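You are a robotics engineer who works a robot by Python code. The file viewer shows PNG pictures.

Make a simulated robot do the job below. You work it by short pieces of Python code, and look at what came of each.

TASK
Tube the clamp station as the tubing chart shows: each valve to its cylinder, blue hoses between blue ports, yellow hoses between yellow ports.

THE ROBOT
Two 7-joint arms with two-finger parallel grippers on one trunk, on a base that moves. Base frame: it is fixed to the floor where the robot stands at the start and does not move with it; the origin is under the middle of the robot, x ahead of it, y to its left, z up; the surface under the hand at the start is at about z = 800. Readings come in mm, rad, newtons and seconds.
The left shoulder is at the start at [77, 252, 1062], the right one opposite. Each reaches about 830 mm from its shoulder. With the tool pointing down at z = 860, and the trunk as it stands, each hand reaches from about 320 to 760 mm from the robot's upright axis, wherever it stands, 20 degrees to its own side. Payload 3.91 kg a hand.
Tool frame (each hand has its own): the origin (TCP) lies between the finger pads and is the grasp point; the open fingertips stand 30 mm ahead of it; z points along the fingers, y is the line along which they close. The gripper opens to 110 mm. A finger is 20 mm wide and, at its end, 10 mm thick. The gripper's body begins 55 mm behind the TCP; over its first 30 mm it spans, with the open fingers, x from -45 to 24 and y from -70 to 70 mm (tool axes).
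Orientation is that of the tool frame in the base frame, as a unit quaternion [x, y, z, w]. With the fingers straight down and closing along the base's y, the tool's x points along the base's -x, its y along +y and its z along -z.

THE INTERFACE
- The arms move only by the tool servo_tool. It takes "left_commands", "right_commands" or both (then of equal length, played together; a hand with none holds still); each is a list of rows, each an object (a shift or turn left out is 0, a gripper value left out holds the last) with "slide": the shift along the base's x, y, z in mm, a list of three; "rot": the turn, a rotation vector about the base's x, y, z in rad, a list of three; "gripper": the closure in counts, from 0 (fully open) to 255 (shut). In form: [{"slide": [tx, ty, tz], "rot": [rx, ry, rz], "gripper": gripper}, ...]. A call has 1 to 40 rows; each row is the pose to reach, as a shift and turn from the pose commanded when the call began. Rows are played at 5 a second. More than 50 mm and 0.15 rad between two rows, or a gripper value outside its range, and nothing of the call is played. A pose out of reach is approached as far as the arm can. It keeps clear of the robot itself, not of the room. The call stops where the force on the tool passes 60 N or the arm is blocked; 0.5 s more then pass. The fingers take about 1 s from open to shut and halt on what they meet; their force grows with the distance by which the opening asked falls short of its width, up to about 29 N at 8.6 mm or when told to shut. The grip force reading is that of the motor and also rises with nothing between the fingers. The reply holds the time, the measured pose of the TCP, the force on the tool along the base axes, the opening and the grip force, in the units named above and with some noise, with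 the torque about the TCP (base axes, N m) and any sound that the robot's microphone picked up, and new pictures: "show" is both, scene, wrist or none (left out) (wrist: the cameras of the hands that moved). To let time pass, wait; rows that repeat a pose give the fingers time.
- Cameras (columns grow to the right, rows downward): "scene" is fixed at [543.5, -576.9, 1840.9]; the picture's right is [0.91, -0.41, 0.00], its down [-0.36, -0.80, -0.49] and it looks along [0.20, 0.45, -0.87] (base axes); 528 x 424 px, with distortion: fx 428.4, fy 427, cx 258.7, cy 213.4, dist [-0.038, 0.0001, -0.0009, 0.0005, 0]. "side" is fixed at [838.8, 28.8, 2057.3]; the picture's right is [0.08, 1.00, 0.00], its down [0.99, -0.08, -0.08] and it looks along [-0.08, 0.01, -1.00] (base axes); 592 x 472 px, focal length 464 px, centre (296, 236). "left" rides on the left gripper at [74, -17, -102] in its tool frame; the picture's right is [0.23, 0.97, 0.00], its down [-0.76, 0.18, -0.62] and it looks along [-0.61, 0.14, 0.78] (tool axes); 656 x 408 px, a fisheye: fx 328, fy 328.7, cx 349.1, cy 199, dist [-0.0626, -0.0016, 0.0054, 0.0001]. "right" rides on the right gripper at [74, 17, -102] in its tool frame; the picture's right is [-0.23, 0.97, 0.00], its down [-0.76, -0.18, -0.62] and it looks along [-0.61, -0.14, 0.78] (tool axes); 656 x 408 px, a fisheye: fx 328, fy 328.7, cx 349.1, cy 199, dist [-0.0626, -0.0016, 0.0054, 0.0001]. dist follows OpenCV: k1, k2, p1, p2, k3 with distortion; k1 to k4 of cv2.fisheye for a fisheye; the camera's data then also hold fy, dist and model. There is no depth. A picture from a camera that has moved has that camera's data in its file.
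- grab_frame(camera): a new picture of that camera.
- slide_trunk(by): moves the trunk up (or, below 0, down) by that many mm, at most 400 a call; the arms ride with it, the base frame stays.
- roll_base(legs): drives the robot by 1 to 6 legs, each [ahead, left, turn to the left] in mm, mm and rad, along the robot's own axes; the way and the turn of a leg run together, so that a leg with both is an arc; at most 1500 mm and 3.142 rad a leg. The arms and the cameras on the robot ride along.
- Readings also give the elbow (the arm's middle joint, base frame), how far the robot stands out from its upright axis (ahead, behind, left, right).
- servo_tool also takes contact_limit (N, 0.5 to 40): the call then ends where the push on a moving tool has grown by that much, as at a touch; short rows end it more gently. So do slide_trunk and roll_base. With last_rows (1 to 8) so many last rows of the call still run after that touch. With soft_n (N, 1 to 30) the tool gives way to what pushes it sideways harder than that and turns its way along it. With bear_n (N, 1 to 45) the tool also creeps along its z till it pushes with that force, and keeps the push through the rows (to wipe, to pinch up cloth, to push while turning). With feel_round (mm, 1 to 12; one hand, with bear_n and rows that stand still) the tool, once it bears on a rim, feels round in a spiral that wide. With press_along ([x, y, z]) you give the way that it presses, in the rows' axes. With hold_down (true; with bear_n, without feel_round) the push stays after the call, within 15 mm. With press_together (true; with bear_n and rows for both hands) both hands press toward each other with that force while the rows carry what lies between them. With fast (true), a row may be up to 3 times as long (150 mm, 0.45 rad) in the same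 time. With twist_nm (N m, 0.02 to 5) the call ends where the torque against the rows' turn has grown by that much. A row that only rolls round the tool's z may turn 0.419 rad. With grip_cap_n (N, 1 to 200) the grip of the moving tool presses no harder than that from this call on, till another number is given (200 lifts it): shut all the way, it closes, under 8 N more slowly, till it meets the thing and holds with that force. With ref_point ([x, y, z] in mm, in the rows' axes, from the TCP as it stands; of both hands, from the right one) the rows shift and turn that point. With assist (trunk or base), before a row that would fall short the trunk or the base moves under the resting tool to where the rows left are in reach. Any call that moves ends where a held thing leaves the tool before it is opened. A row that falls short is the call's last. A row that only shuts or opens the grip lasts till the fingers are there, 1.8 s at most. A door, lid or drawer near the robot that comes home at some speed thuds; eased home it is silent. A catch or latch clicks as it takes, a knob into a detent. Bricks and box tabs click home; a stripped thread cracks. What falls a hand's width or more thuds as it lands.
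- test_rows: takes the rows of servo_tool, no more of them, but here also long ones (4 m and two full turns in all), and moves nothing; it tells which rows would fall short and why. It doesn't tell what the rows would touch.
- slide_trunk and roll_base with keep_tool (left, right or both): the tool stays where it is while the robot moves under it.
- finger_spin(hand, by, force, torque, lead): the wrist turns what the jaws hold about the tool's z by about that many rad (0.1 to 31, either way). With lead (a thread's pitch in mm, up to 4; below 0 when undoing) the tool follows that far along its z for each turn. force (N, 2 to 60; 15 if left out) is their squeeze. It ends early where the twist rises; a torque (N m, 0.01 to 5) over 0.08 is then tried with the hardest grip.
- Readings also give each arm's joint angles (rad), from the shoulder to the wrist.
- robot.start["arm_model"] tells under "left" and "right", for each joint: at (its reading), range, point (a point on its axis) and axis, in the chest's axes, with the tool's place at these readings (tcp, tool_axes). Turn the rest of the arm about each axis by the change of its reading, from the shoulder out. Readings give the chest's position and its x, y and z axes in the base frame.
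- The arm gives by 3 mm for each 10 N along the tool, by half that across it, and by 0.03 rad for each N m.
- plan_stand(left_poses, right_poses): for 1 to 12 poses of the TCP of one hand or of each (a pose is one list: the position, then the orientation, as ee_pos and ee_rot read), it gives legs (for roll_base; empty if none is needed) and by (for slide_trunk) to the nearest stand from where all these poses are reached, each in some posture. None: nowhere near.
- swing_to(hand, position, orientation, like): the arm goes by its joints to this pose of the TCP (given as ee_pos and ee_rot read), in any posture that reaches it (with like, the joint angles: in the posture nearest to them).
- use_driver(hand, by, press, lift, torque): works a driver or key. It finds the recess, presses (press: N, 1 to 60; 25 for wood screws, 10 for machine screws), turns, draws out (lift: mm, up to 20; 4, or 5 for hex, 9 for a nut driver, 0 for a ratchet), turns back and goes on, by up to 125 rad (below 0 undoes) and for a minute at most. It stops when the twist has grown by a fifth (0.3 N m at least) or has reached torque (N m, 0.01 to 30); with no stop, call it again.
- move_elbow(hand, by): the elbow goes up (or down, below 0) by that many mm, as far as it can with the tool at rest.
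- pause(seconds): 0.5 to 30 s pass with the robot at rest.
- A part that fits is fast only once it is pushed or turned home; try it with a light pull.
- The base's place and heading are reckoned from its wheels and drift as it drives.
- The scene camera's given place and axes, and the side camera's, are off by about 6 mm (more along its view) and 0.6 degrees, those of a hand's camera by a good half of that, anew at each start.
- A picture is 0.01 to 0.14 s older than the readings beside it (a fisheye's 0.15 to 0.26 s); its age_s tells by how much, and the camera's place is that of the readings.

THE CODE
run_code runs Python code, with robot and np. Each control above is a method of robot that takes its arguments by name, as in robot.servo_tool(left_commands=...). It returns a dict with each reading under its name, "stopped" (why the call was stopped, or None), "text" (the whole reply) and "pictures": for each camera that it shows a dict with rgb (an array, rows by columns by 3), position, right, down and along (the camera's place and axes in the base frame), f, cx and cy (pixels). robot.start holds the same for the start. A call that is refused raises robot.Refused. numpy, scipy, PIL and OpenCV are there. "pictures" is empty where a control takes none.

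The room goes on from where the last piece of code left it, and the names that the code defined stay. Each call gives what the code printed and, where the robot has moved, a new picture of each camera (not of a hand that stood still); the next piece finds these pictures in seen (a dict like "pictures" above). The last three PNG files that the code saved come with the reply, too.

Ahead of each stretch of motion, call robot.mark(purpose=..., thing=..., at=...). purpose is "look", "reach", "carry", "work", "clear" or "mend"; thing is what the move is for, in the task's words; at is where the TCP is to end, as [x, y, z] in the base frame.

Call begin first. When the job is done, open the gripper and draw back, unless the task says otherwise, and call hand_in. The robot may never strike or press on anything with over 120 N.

Request:
begin()

```text
The code runs in /workdir/runs/start0.
t: 0.0
left_ee_pos: [610.6, 252.6, 1113.1]
left_ee_rot: [-0.001, 1.0, 0.0, 0.0]
left_force: [-0.5, -0.2, 0.4]
left_moment: [0.0, 0.01, 0.0]
left_grip_width: 109.8
left_finger_force: 0.1
left_joint angles: [2.475, 0.492, -1.395, 1.038, 1.672, -2.011, 0.597]
left_elbow: [367.0, 385.0, 1170.3]
right_ee_pos: [433.0, -3.5, 1160.4]
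right_ee_rot: [0.0, 1.0, 0.0, 0.0]
right_force: [-0.6, -0.8, -0.4]
right_moment: [-0.01, -0.04, -0.05]
right_grip_width: 110.1
right_finger_force: 0.1
right_joint angles: [2.557, 0.145, -1.21, 1.443, 1.974, -2.011, 1.468]
right_elbow: [377.9, -272.9, 1206.6]
trunk travel left (down, up): [-325.0, 189.0]
robot x, y, heading: [-0.7, -2.1, -0.002]
stands out: [663.0, 311.0, 455.0, 343.0]
chest position: [60.5, 0.1, 1073.5]
chest axes: [[0.8457, 0.0, -0.5337], [0.0, 1.0, 0.0], [0.5337, 0.0, 0.8457]]
at 0 s; pictures: scene, right, left, side
```

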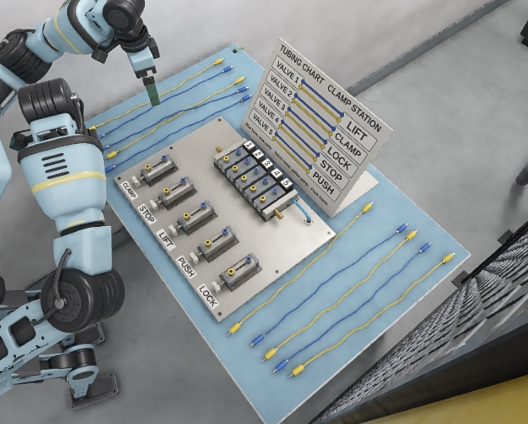

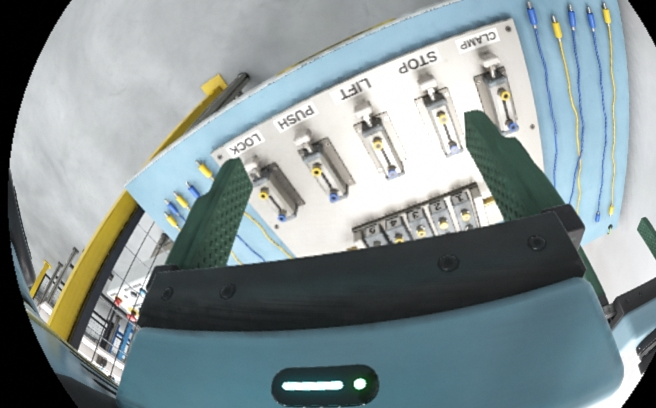

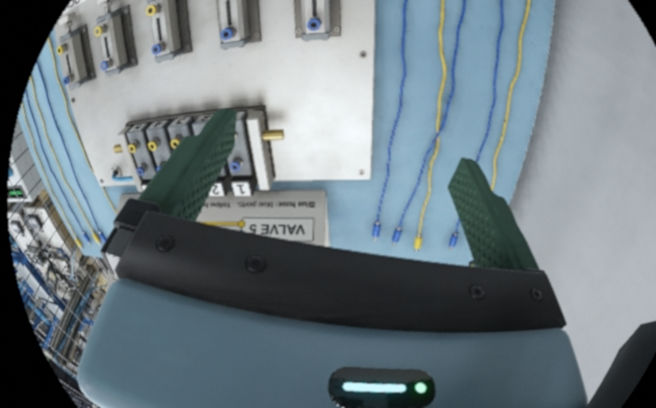

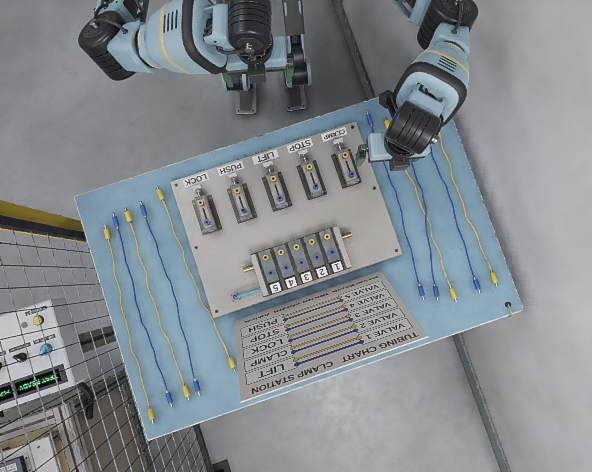

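```python
import numpy as np, cv2
from PIL import Image
print(robot.start.keys())
P=robot.start['pictures']
for k,v in P.items():
    print(k,{a:(b if a!='rgb' else b.shape) for a,b in v.items()})
def up(img,box,s,name):
    x0,y0,x1,y1=box
    im=cv2.resize(img[y0:y1,x0:x1],None,fx=s,fy=s,interpolation=cv2.INTER_CUBIC)
    Image.fromarray(im).save(name)
up(P['scene']['rgb'],(230,20,410,230),5,'a.png')
up(P['side']['rgb'],(160,110,440,410),4,'b.png')
up(P['scene']['rgb'],(80,30,480,400),3,'c.png')
print(robot.start['arm_model'])
print(robot.start['text'])
```

```text
dict_keys(['stopped', 'text', 't', 'left_ee_pos', 'left_ee_rot', 'left_force', 'left_moment', 'left_grip_width', 'left_finger_force', 'left_joint angles', 'left_elbow', 'right_ee_pos', 'right_ee_rot', 'right_force', 'right_moment', 'right_grip_width', 'right_finger_force', 'right_joint angles', 'right_elbow', 'trunk travel left (down, up)', 'robot x, y, heading', 'stands out', 'chest position', 'chest axes', 'pictures', 'arm_model'])
scene {'position': array([ 543.5, -576.9, 1840.9]), 'right': array([ 0.9125, -0.4091,  0.    ]), 'down': array([-0.3567, -0.7957, -0.4895]), 'along': array([ 0.2002,  0.4467, -0.872 ]), 'f': 428.4, 'cx': 258.7, 'cy': 213.4, 'fy': 427.0, 'dist': array([-0.038 ,  0.0001, -0.0009,  0.0005,  0.    ]), 'model': 'radial', 'age_s': 0.022, 'rgb': (424, 528, 3)}
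right {'position': array([ 357.6,   14.1, 1261.7]), 'right': array([2.285e-01, 9.736e-01, 1.000e-04]), 'down': array([ 0.7612, -0.1786,  0.6234]), 'along': array([ 0.607 , -0.1424, -0.7818]), 'f': 328.0, 'cx': 349.1, 'cy': 199.0, 'fy': 328.7, 'dist': array([-0.0626, -0.0016,  0.0054,  0.0001]), 'model': 'fisheye', 'age_s': 0.177, 'rgb': (408, 656, 3)}
left {'position': array([ 538.1,  235.4, 1215.3]), 'right': array([-0.2288,  0.9735, -0.0017]), 'down': array([0.7609, 0.1799, 0.6234]), 'along': array([ 0.6072,  0.1413, -0.7818]), 'f': 328.0, 'cx': 349.1, 'cy': 199.0, 'fy': 328.7, 'dist': array([-0.0626, -0.0016,  0.0054,  0.0001]), 'model': 'fisheye', 'age_s': 0.226, 'rgb': (408, 656, 3)}
side {'position': array([ 838.8,   28.8, 2057.3]), 'right': array([0.0808, 0.9967, 0.    ]), 'down': array([ 0.9931, -0.0805, -0.0848]), 'along': array([-0.0846,  0.0069, -0.9964]), 'f': 463.5, 'cx': 296.0, 'cy': 236.0, 'age_s': 0.027, 'rgb': (472, 592, 3)}
{'left': {'at': [2.474, 0.49148, -1.39452, 1.03812, 1.67115, -2.0101, 0.59725], 'range': [[-1.15192, 2.96706], [-0.40143, 2.56563], [-2.56563, 2.56563], [0.03491, 2.51327], [-2.86234, 2.86234], [-2.00713, 2.00713], [-3.00197, 3.00197]], 'point': [[20.0, 182.0, 0.0], [20.0, 252.0, 0.0], [74.5, 299.1, 69.1], [206.1, 383.0, 244.6], [257.9, 358.5, 330.0], [342.8, 252.4, 488.6], [372.2, 252.4, 442.1]], 'axis': [[0.0, -1.0, 0.0], [-0.7853, 0.0, 0.6191], [-0.5458, -0.472, -0.6924], [0.8244, -0.1546, -0.5445], [-0.4063, 0.508, -0.7595], [-0.4747, -0.8276, -0.2996], [-0.5338, 0.0001, 0.8456]], 'slides': [False, False, False, False, False, False, False], 'tcp': [444.2, 252.4, 327.9], 'tool_axes': [[-0.8456, -0.0012, -0.5338], [-0.001, 1.0, -0.0007], [0.5338, -0.0001, -0.8456]]}, 'right': {'at': [2.55603, 0.14399, -1.21039, 1.44356, 1.97327, -2.0101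, 1.46817], 'range': [[-1.15192, 2.96706], [-0.40143, 2.56563], [-2.56563, 2.56563], [0.03491, 2.51327], [-2.86234, 2.86234], [-2.00713, 2.00713], [-3.00197, 3.00197]], 'point': [[20.0, -182.0, 0.0], [20.0, -252.0, 0.0], [74.6, -266.3, 82.3], [195.4, -272.0, 283.7], [197.9, -191.3, 347.3], [166.9, -3.2, 432.7], [196.3, -3.2, 386.2]], 'axis': [[0.0, -1.0, 0.0], [0.8334, 0.0, -0.5527], [0.5469, -0.1435, 0.8248], [-0.8078, -0.349, 0.4749], [-0.1485, 0.9003, 0.4091], [0.8413, -0.1024, 0.5309], [0.5337, 0.0, -0.8457]], 'slides': [False, False, False, False, False, False, False], 'tcp': [268.3, -3.2, 272.0], 'tool_axes': [[-0.8457, 0.0, -0.5337], [0.0, 1.0, -0.0001], [0.5337, 0.0, -0.8457]]}}
t: 0.0
left_ee_pos: [610.6, 252.6, 1113.1]
left_ee_rot: [-0.001, 1.0, 0.0, 0.0]
left_force: [-0.5, -0.2, 0.4]
left_moment: [0.0, 0.01, 0.0]
left_grip_width: 109.8
left_finger_force: 0.1
left_joint angles: [2.475, 0.492, -1.395, 1.038, 1.672, -2.011, 0.597]
left_elbow: [367.0, 385.0, 1170.3]
right_ee_pos: [433.0, -3.5, 1160.4]
right_ee_rot: [0.0, 1.0, 0.0, 0.0]
right_force: [-0.6, -0.8, -0.4]
right_moment: [-0.01, -0.04, -0.05]
right_grip_width: 110.1
right_finger_force: 0.1
right_joint angles: [2.557, 0.145, -1.21, 1.443, 1.974, -2.011, 1.468]
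right_elbow: [377.9, -272.9, 1206.6]
trunk travel left (down, up): [-325.0, 189.0]
robot x, y, heading: [-0.7, -2.1, -0.002]
stands out: [663.0, 311.0, 455.0, 343.0]
chest position: [60.5, 0.1, 1073.5]
chest axes: [[0.8457, 0.0, -0.5337], [0.0, 1.0, 0.0], [0.5337, 0.0, 0.8457]]
at 0 s; pictures: a.png, b.png, c.png
```

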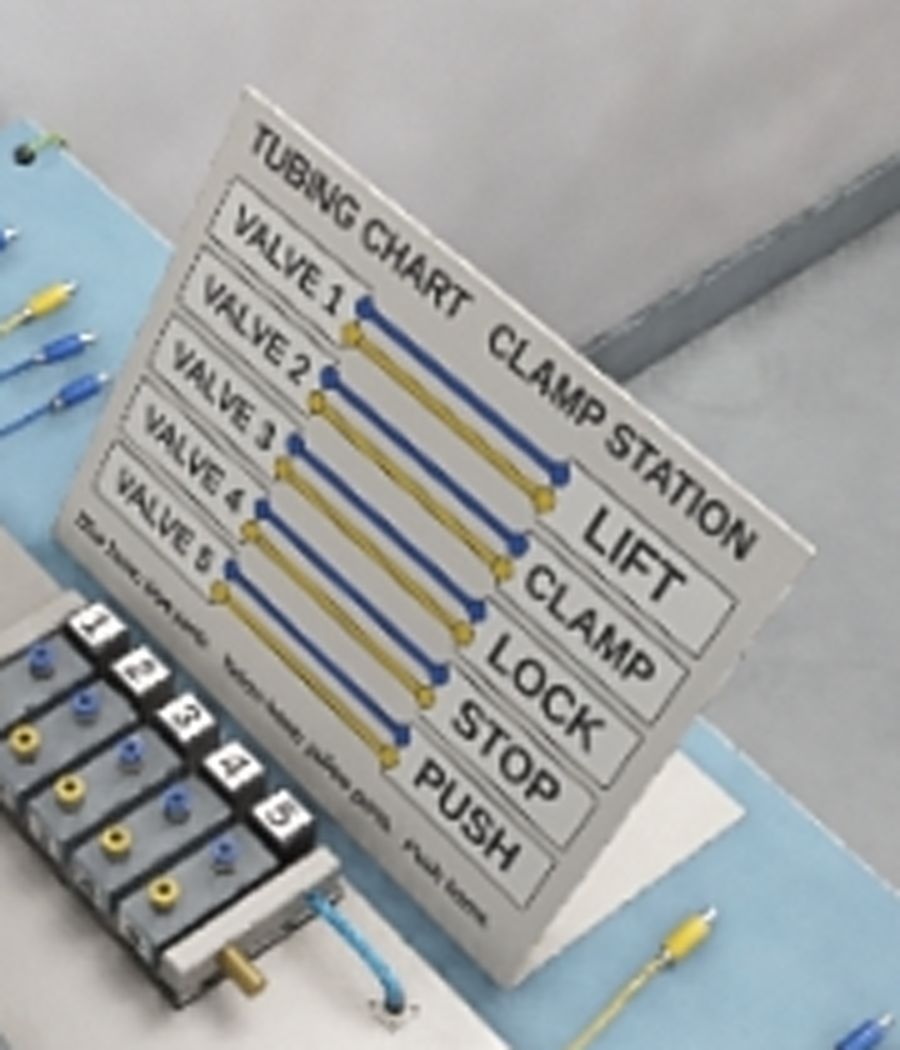

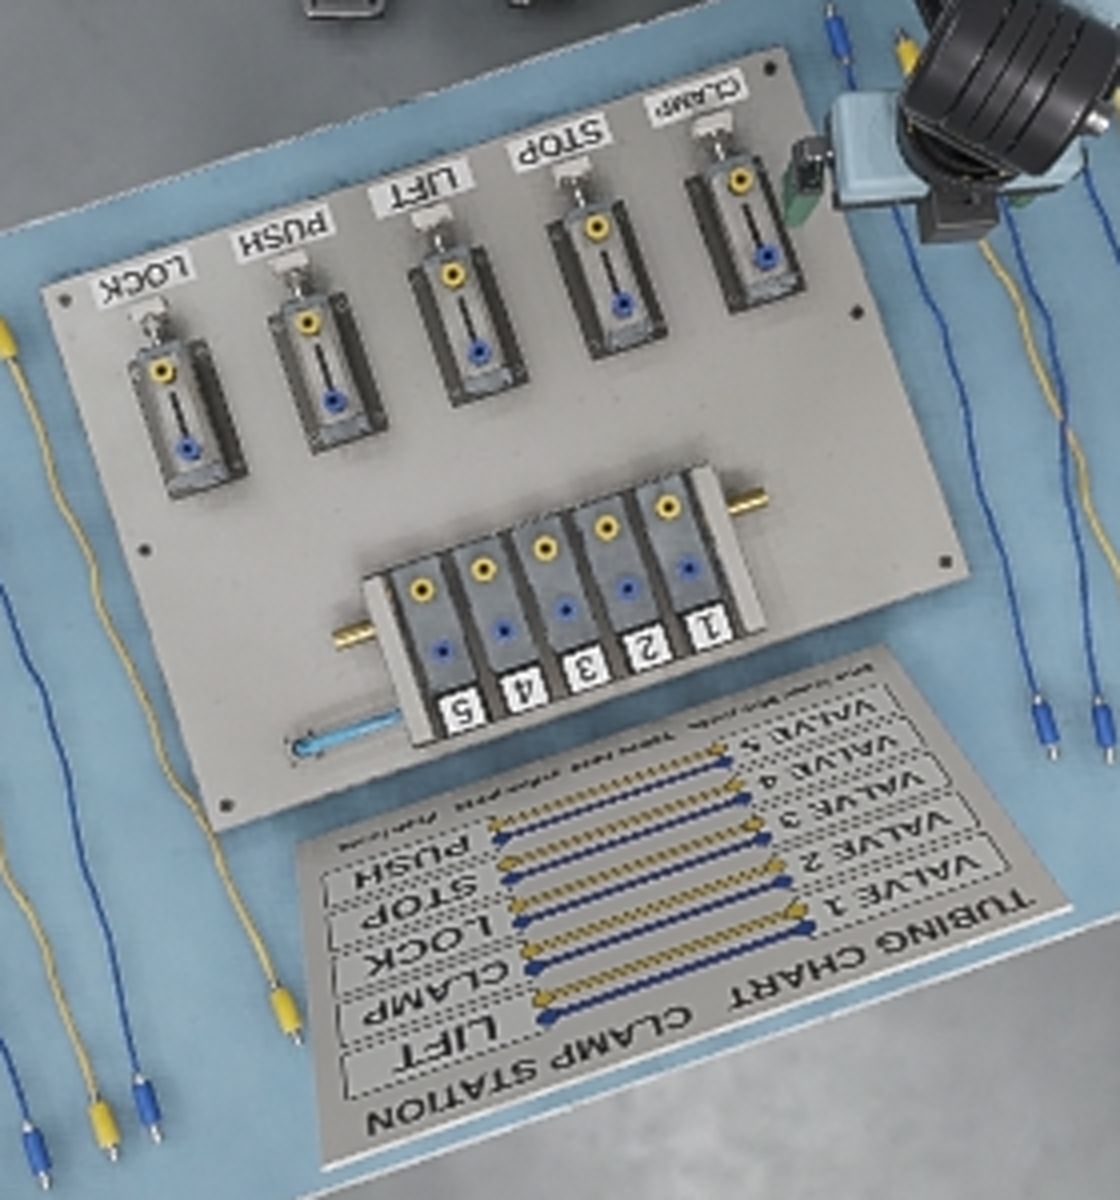

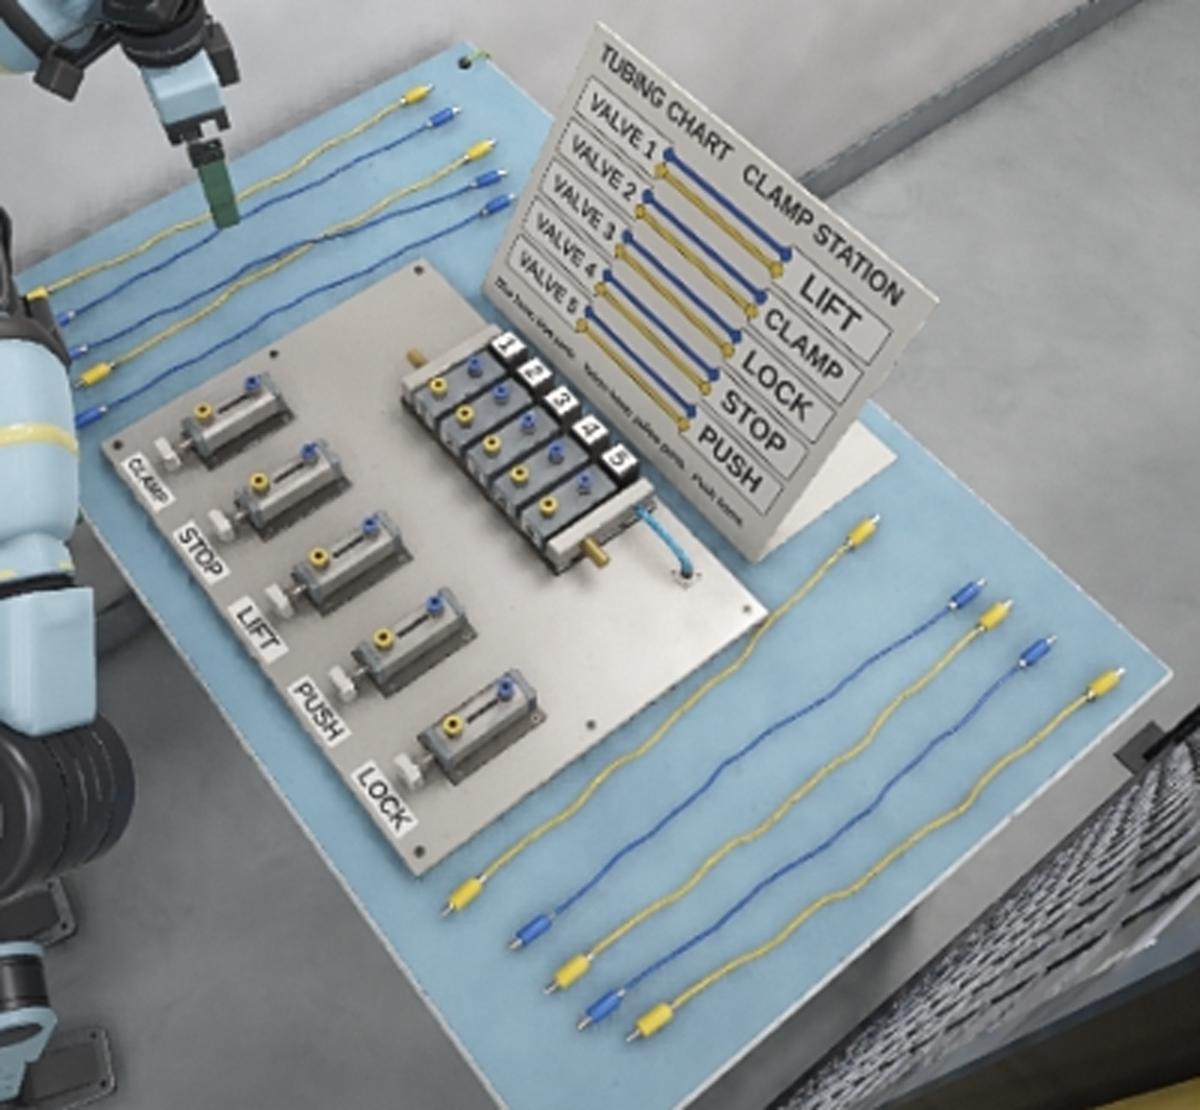

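```python
from scipy.spatial.transform import Rotation as Rot
import time
def camR(c): return np.array([c['right'],c['down'],c['along']],float)
def proj(c,X):
    X=np.atleast_2d(np.array(X,float))
    p=(X-np.array(c['position']))@camR(c).T
    x=p[:,0]/p[:,2]; y=p[:,1]/p[:,2]
    fx=c['f']; fy=c.get('fy',fx); m=c.get('model')
    if m=='fisheye':
        r=np.hypot(p[:,0],p[:,1]); th=np.arctan2(r,p[:,2]); k=c['dist']
        td=th*(1+k[0]*th**2+k[1]*th**4+k[2]*th**6+k[3]*th**8)
        x=p[:,0]/np.maximum(r,1e-9)*td; y=p[:,1]/np.maximum(r,1e-9)*td
    elif m=='radial':
        k1,k2,p1,p2,k3=c['dist']; r2=x*x+y*y; g=1+k1*r2+k2*r2**2+k3*r2**3
        x,y=x*g+2*p1*x*y+p2*(r2+2*x*x), y*g+p1*(r2+2*y*y)+2*p2*x*y
    return np.stack([c['cx']+fx*x,c['cy']+fy*y],1)
def ray(c,uv):
    uv=np.atleast_2d(np.array(uv,float))
    fx=c['f']; fy=c.get('fy',fx); m=c.get('model')
    x=(uv[:,0]-c['cx'])/fx; y=(uv[:,1]-c['cy'])/fy
    if m=='fisheye':
        td=np.hypot(x,y); th=td.copy(); k=c['dist']
        for i in range(30):
            th=td/(1+k[0]*th**2+k[1]*th**4+k[2]*th**6+k[3]*th**8)
        s=np.sin(th)/np.maximum(td,1e-9)
        d=np.stack([x*s,y*s,np.cos(th)],1)
    else:
        if m=='radial':
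            k1,k2,p1,p2,k3=c['dist']; x0,y0=x.copy(),y.copy()
            for i in range(20):
                r2=x*x+y*y; g=1+k1*r2+k2*r2**2+k3*r2**3
                x=(x0-(2*p1*x*y+p2*(r2+2*x*x)))/g; y=(y0-(p1*(r2+2*y*y)+2*p2*x*y))/g
        d=np.stack([x,y,np.ones_like(x)],1)
    d=d@camR(c); return d/np.linalg.norm(d,axis=1)[:,None]
def onz(c,uv,z):
    d=ray(c,uv); o=np.array(c['position'],float)
    return o+d*((z-o[2])/d[:,2])[:,None]
def tri(obs):
    A=np.zeros((3,3)); b=np.zeros(3)
    for c,uv in obs:
        d=ray(c,uv)[0]; M=np.eye(3)-np.outer(d,d); A+=M; b+=M@np.array(c['position'])
    X=np.linalg.solve(A,b)
    return X,[np.round(proj(c,X)[0]-uv,1) for c,uv in obs]
def grab(cam,n=1):
    acc=None
    for i in range(n):
        r=robot.grab_frame(camera=cam); c=r['pictures'][cam]
        acc=c['rgb'].astype(float) if acc is None else acc+c['rgb']
    c=dict(c); c['rgb']=np.clip(acc/n+.5,0,255).astype(np.uint8); c['fl']=acc/n
    return c
def zoom(c,box,s,name,pts=None,grid=True):
    img=c['rgb'] if isinstance(c,dict) else c
    x0,y0,x1,y1=[int(v) for v in box]
    x0=max(x0,0);y0=max(y0,0);x1=min(x1,img.shape[1]);y1=min(y1,img.shape[0])
    im=cv2.resize(img[y0:y1,x0:x1],None,fx=s,fy=s,interpolation=cv2.INTER_CUBIC).copy()
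    if grid:
        st=10 if s>=5 else 20
        for x in range((x0//st+1)*st,x1,st):
            X=int((x-x0+.5)*s); cv2.line(im,(X,0),(X,8),(255,0,0),1); cv2.putText(im,str(x),(X-12,20),0,.38,(255,0,0),1)
        for y in range((y0//st+1)*st,y1,st):
            Y=int((y-y0+.5)*s); cv2.line(im,(0,Y),(8,Y),(255,0,0),1); cv2.putText(im,str(y),(10,Y+4),0,.38,(255,0,0),1)
    if pts is not None:
        for p in pts:
            cv2.drawMarker(im,(int((p[0]-x0+.5)*s),int((p[1]-y0+.5)*s)),(255,0,0),cv2.MARKER_CROSS,9,1)
    if name: Image.fromarray(im).save(name)
    return im
t0=time.time()
S0=grab('scene',8); T0=grab('side',8); L0=grab('left',8); R0=grab('right',8)
print(time.time()-t0)
zoom(L0,(0,0,560,280),2.5,'a.png'); zoom(R0,(140,0,640,280),3,'b.png'); zoom(T0,(350,90,530,330),5,'c.png')
```

```text
16.348088026046753
at 0 s; pictures: a.png, b.png, c.png
```

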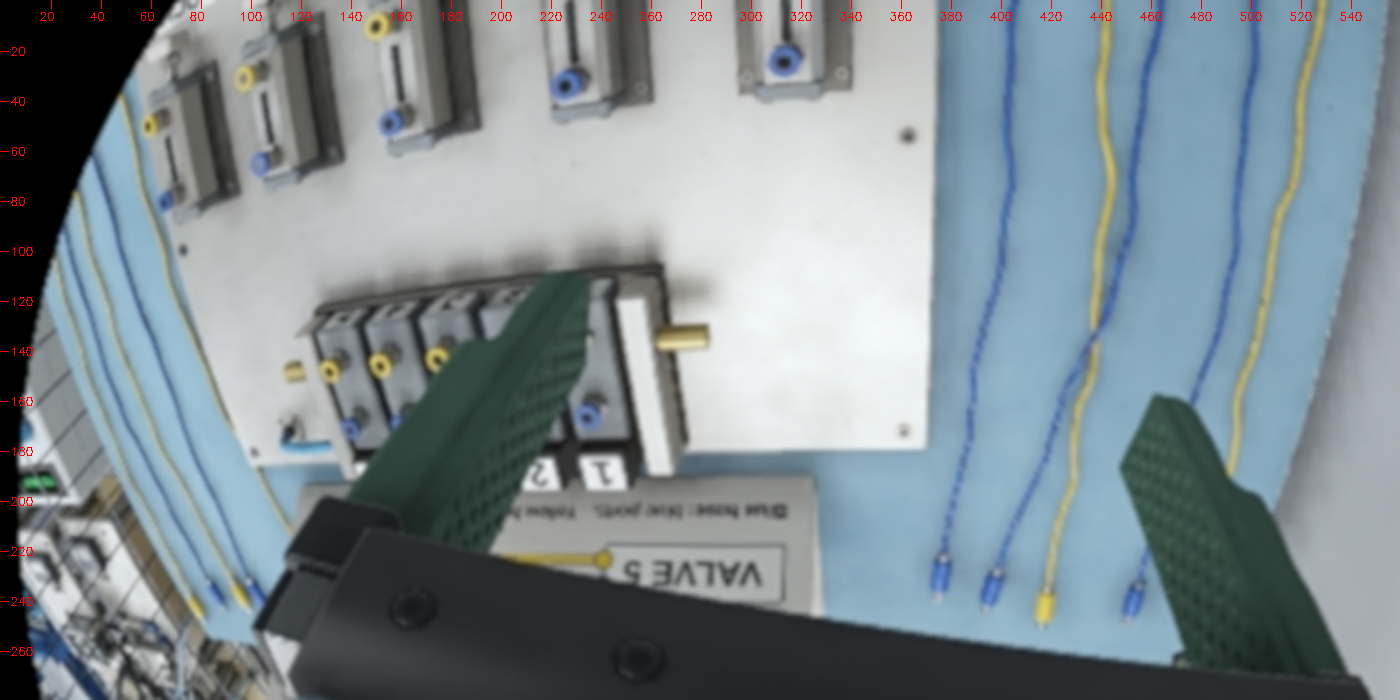

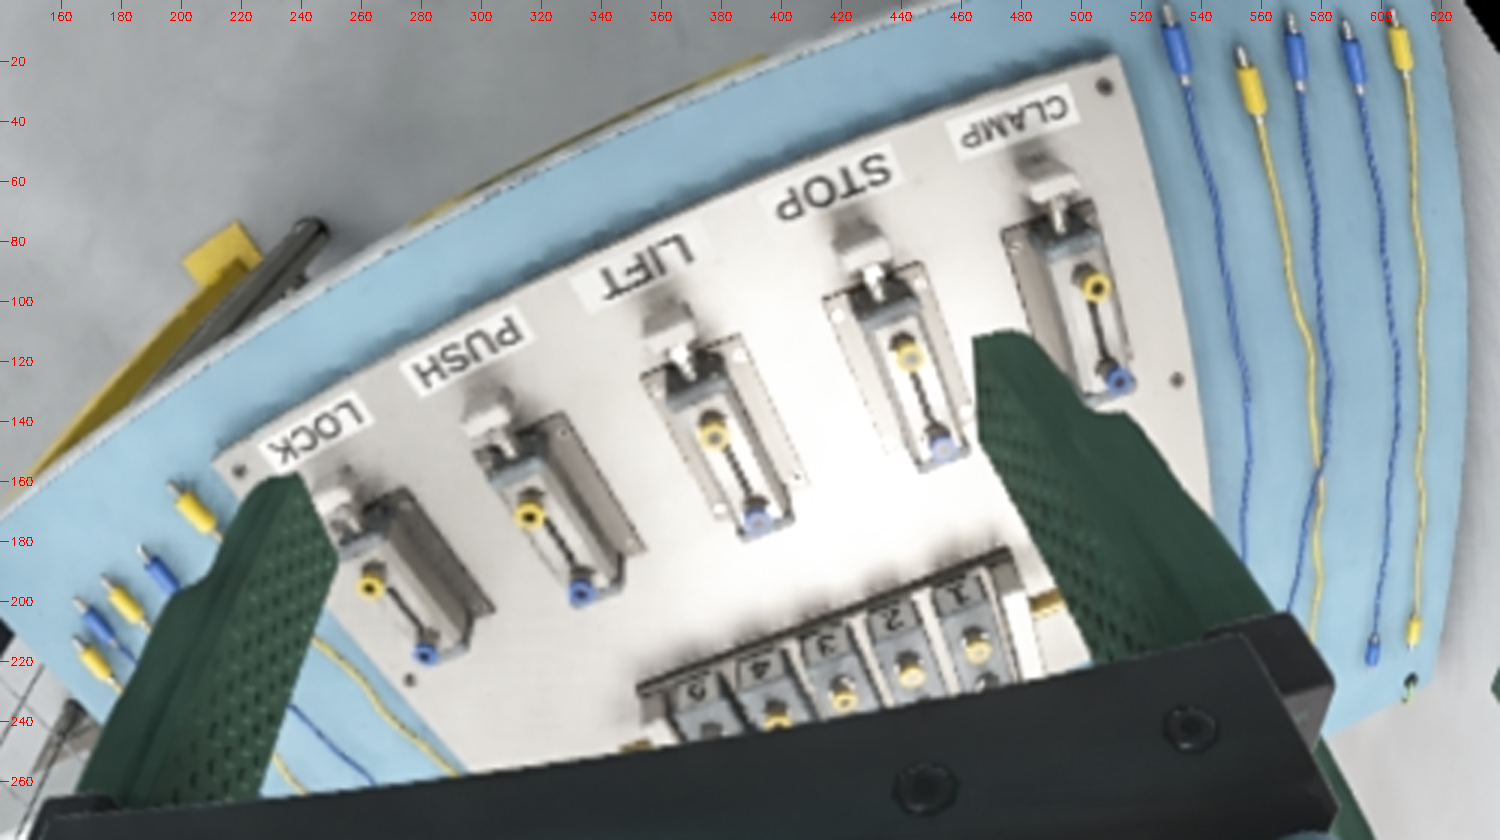

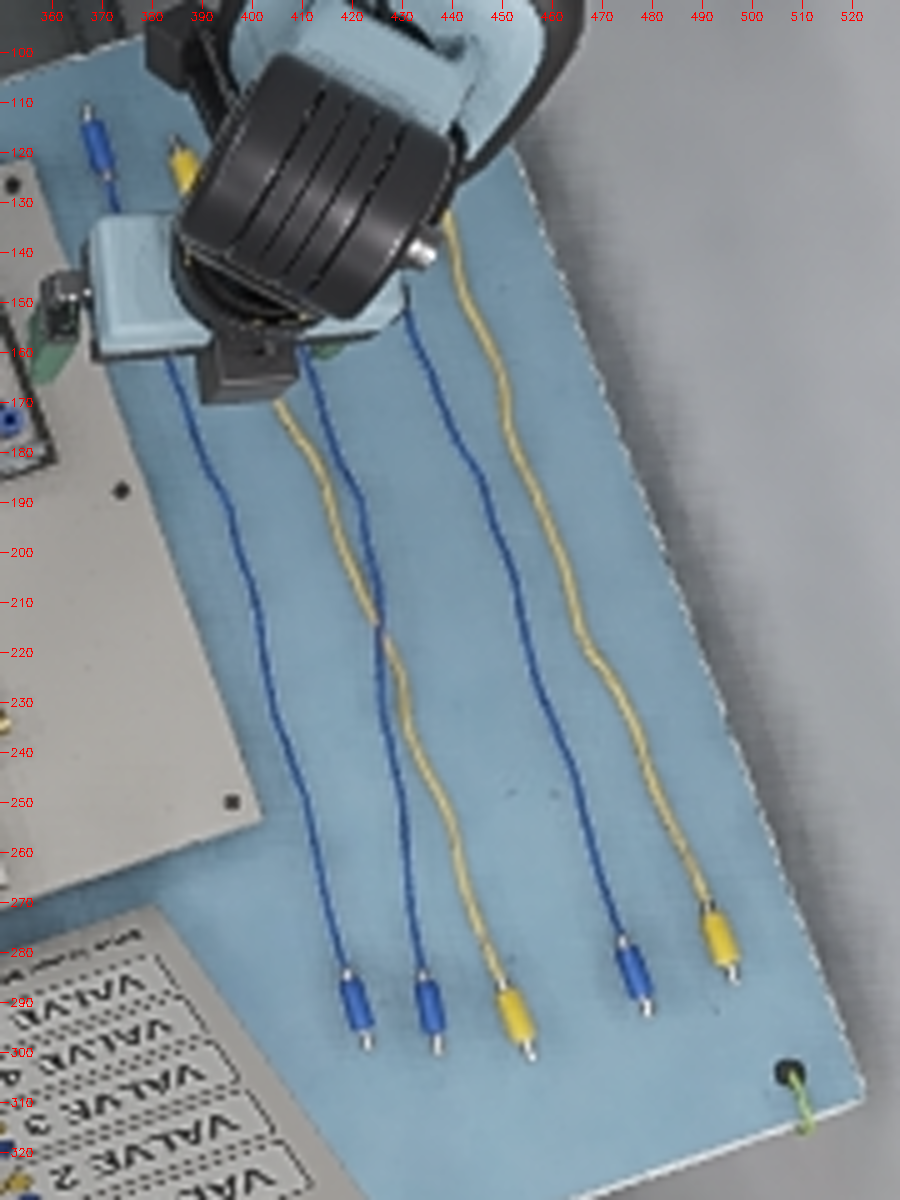

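```python
zoom(T0,(185,135,365,290),7,'a.png'); zoom(S0,(120,135,300,300),7,'b.png'); zoom(T0,(90,175,250,435),5,'c.png')
```

```text
at 0 s; pictures: a.png, b.png, c.png
```

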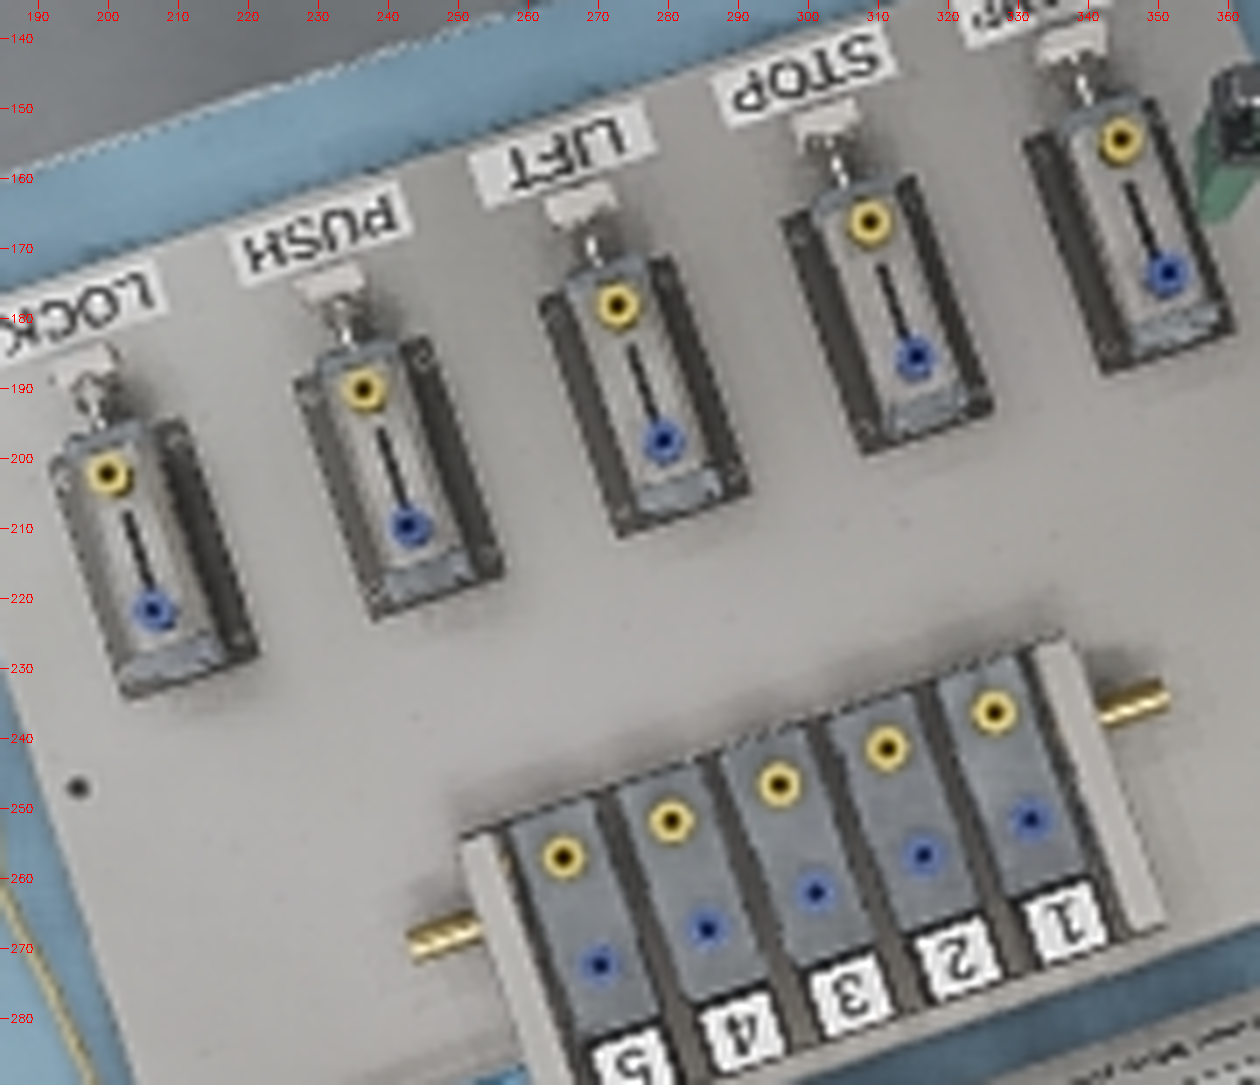

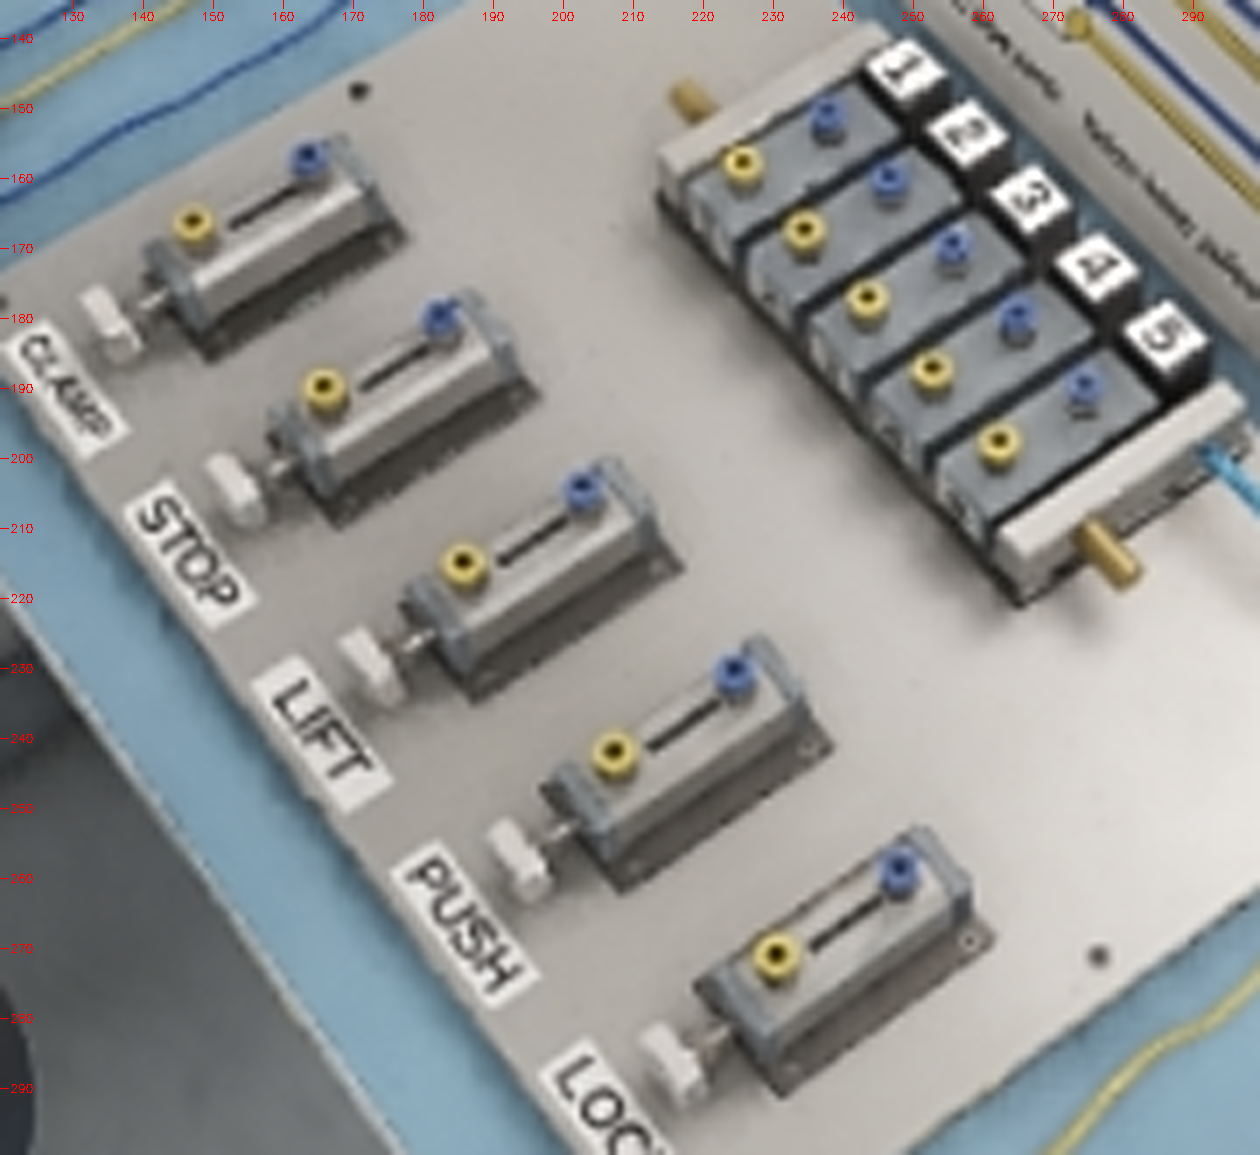

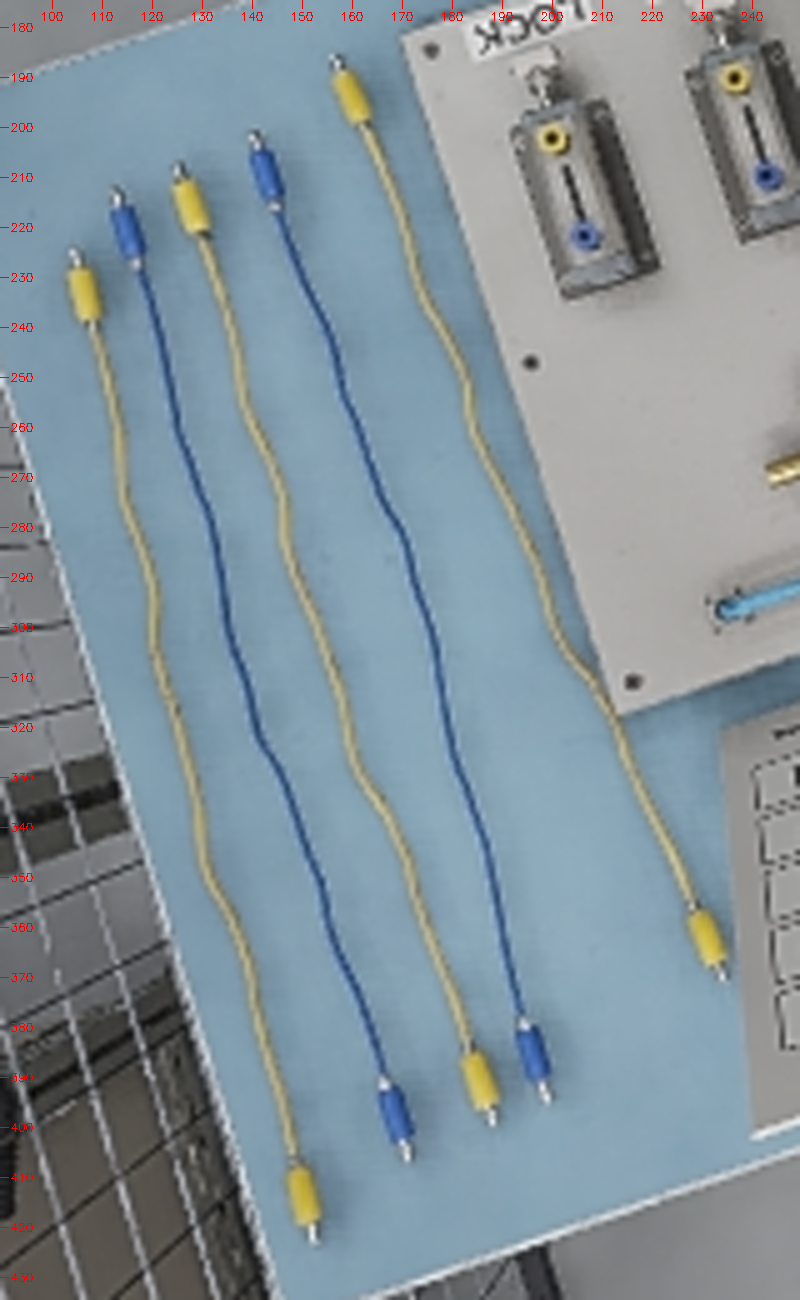

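```python
from scipy.optimize import least_squares
def zp(o,s,p): return np.array([o[0]+p[0]/s-.5+.5/s,o[1]+p[1]/s-.5+.5/s])
CY=['CLAMP','STOP','LIFT','PUSH','LOCK']
obs={'side':{},'scene':{},'right':{},'left':{}}
def add(cam,o,s,d):
    for k,p in d.items(): obs[cam][k]=zp(o,s,p)
add('side',(185,135),7,{'LOCKy':(108,473),'PUSHy':(364,389),'LIFTy':(618,305),'STOPy':(870,222),'CLAMPy':(1122,139),
 'LOCKb':(153,610),'PUSHb':(408,525),'LIFTb':(663,440),'STOPb':(917,356),'CLAMPb':(1168,272),
 '5y':(564,857),'4y':(672,821),'3y':(780,784),'2y':(888,748),'1y':(995,712),'5b':(600,965),'4b':(708,929),'3b':(816,892),'2b':(924,855),'1b':(1031,819)})
add('scene',(120,135),7,{'CLAMPy':(193,221),'STOPy':(324,386),'LIFTy':(463,562),'PUSHy':(614,751),'LOCKy':(776,954),
 'CLAMPb':(309,156),'STOPb':(440,316),'LIFTb':(582,487),'PUSHb':(735,671),'LOCKb':(899,868),
 '1y':(743,162),'2y':(805,229),'3y':(868,297),'4y':(932,368),'5y':(1000,441),'1b':(828,114),'2b':(890,178),'3b':(953,245),'4b':(1018,313),'5b':(1085,384)})
add('right',(140,0),3,{'LOCKy':(370,587),'PUSHy':(529,516),'LIFTy':(715,437),'STOPy':(911,357),'CLAMPy':(1097,288),'LOCKb':(426,655),'PUSHb':(581,594),'LIFTb':(758,522),'STOPb':(943,449),'CLAMPb':(1120,381),'1y':(979,651),'2y':(912,675),'3y':(844,699)})
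add('left',(0,0),2.5,{'CLAMPb':(784,62),'STOPb':(565,86),'LIFTb':(390,124),'PUSHb':(260,164),'LOCKb':(165,202),'LIFTy':(376,26),'PUSHy':(244,78),'LOCKy':(149,126),'5y':(329,372),'4y':(380,366),'3y':(436,360),'1b':(588,417),'5b':(350,429)})
C0={'side':T0,'scene':S0,'right':R0,'left':L0}
for k in obs['side']:
    X,r=tri([(C0[c],obs[c][k]) for c in obs if k in obs[c]]); print(k,X.round(1),r)
zoom(S0,(215,185,470,390),5,'a.png'); zoom(S0,(80,40,270,185),6,'b.png'); zoom(R0,(500,0,640,130),8,'c.png')
```

```text
LOCKy [ 634.1 -196.9  859.8] [array([3.4, 1.8]), array([-1.6,  2. ]), array([-2.4,  2.2]), array([-0.9, -0.3])]
PUSHy [610.2 -99.7 860.3] [array([3.3, 1.8]), array([-1.7,  1.7]), array([-2.7,  1.9]), array([-1.4, -0.1])]
LIFTy [586.3  -2.4 860.9] [array([3.5, 1.8]), array([-1.9,  1.3]), array([-3.2,  1.7]), array([-2.2, -0.3])]
STOPy [561.8  91.5 867.3] [array([2.5, 1. ]), array([-2.5,  0.8]), array([-4.2,  3.3])]
CLAMPy [538.3 185.9 871.1] [array([1.9, 0.8]), array([-2.6,  0.4]), array([-3.6,  3. ])]
LOCKb [ 686.6 -183.9  859.6] [array([3.3, 1.8]), array([-1.5,  1.8]), array([-2.4,  1.9]), array([-0.9, -0.3])]
PUSHb [662.8 -87.  860.1] [array([3.4, 1.9]), array([-1.6,  1.5]), array([-2.5,  1.3]), array([-1.8, -0.1])]
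LIFTb [638.7  10.3 860.5] [array([3.4, 1.9]), array([-1.8,  1.3]), array([-2.7,  1.5]), array([-2.5, -0.7])]
STOPb [614.8 107.1 861.6] [array([3.4, 1.8]), array([-2. ,  0.9]), array([-2.6,  1.4]), array([-3.4, -1. ])]
CLAMPb [590.9 203.3 863.9] [array([3.4, 1.7]), array([-2.4,  0.4]), array([-2.7,  1.4]), array([-4.8, -1.4])]
5y [790.8 -40.5 867.3] [array([2.4, 1.9]), array([-1.4,  1.4]), array([-3.,  0.])]
4y [7.807e+02 3.000e-01 8.673e+02] [array([2.5, 1.8]), array([-1.3,  1.4]), array([-3.3, -0. ])]
3y [770.1  42.3 865.3] [array([3.1, 1.8]), array([-1.9,  1.5]), array([-1.8,  2.1]), array([-1.8, -1. ])]
2y [758.8  81.3 868.2] [array([2.4, 1.3]), array([-2.2,  1.3]), array([-2.7,  2.5])]
1y [748.6 121.3 869.7] [array([2.3, 1.2]), array([-2.1,  1.2]), array([-2.8,  2.5])]
5b [831.1 -30.4 867. ] [array([2.4, 1.9]), array([-1.4,  1.5]), array([-2.9,  0.2])]
4b [818.8   3.3 884.7] [array([-0.4,  1.1]), array([-1.1, -0. ])]
3b [808.9  43.1 884.1] [array([-0.4,  1.2]), array([-1.2, -0.1])]
2b [799.1  83.  884. ] [array([-0.5,  1.3]), array([-1.3, -0.1])]
1b [791.  132.  866.3] [array([2.6, 2. ]), array([-1.7,  1. ]), array([-4.4, -0.4])]
at 0 s; pictures: a.png, b.png, c.png
```

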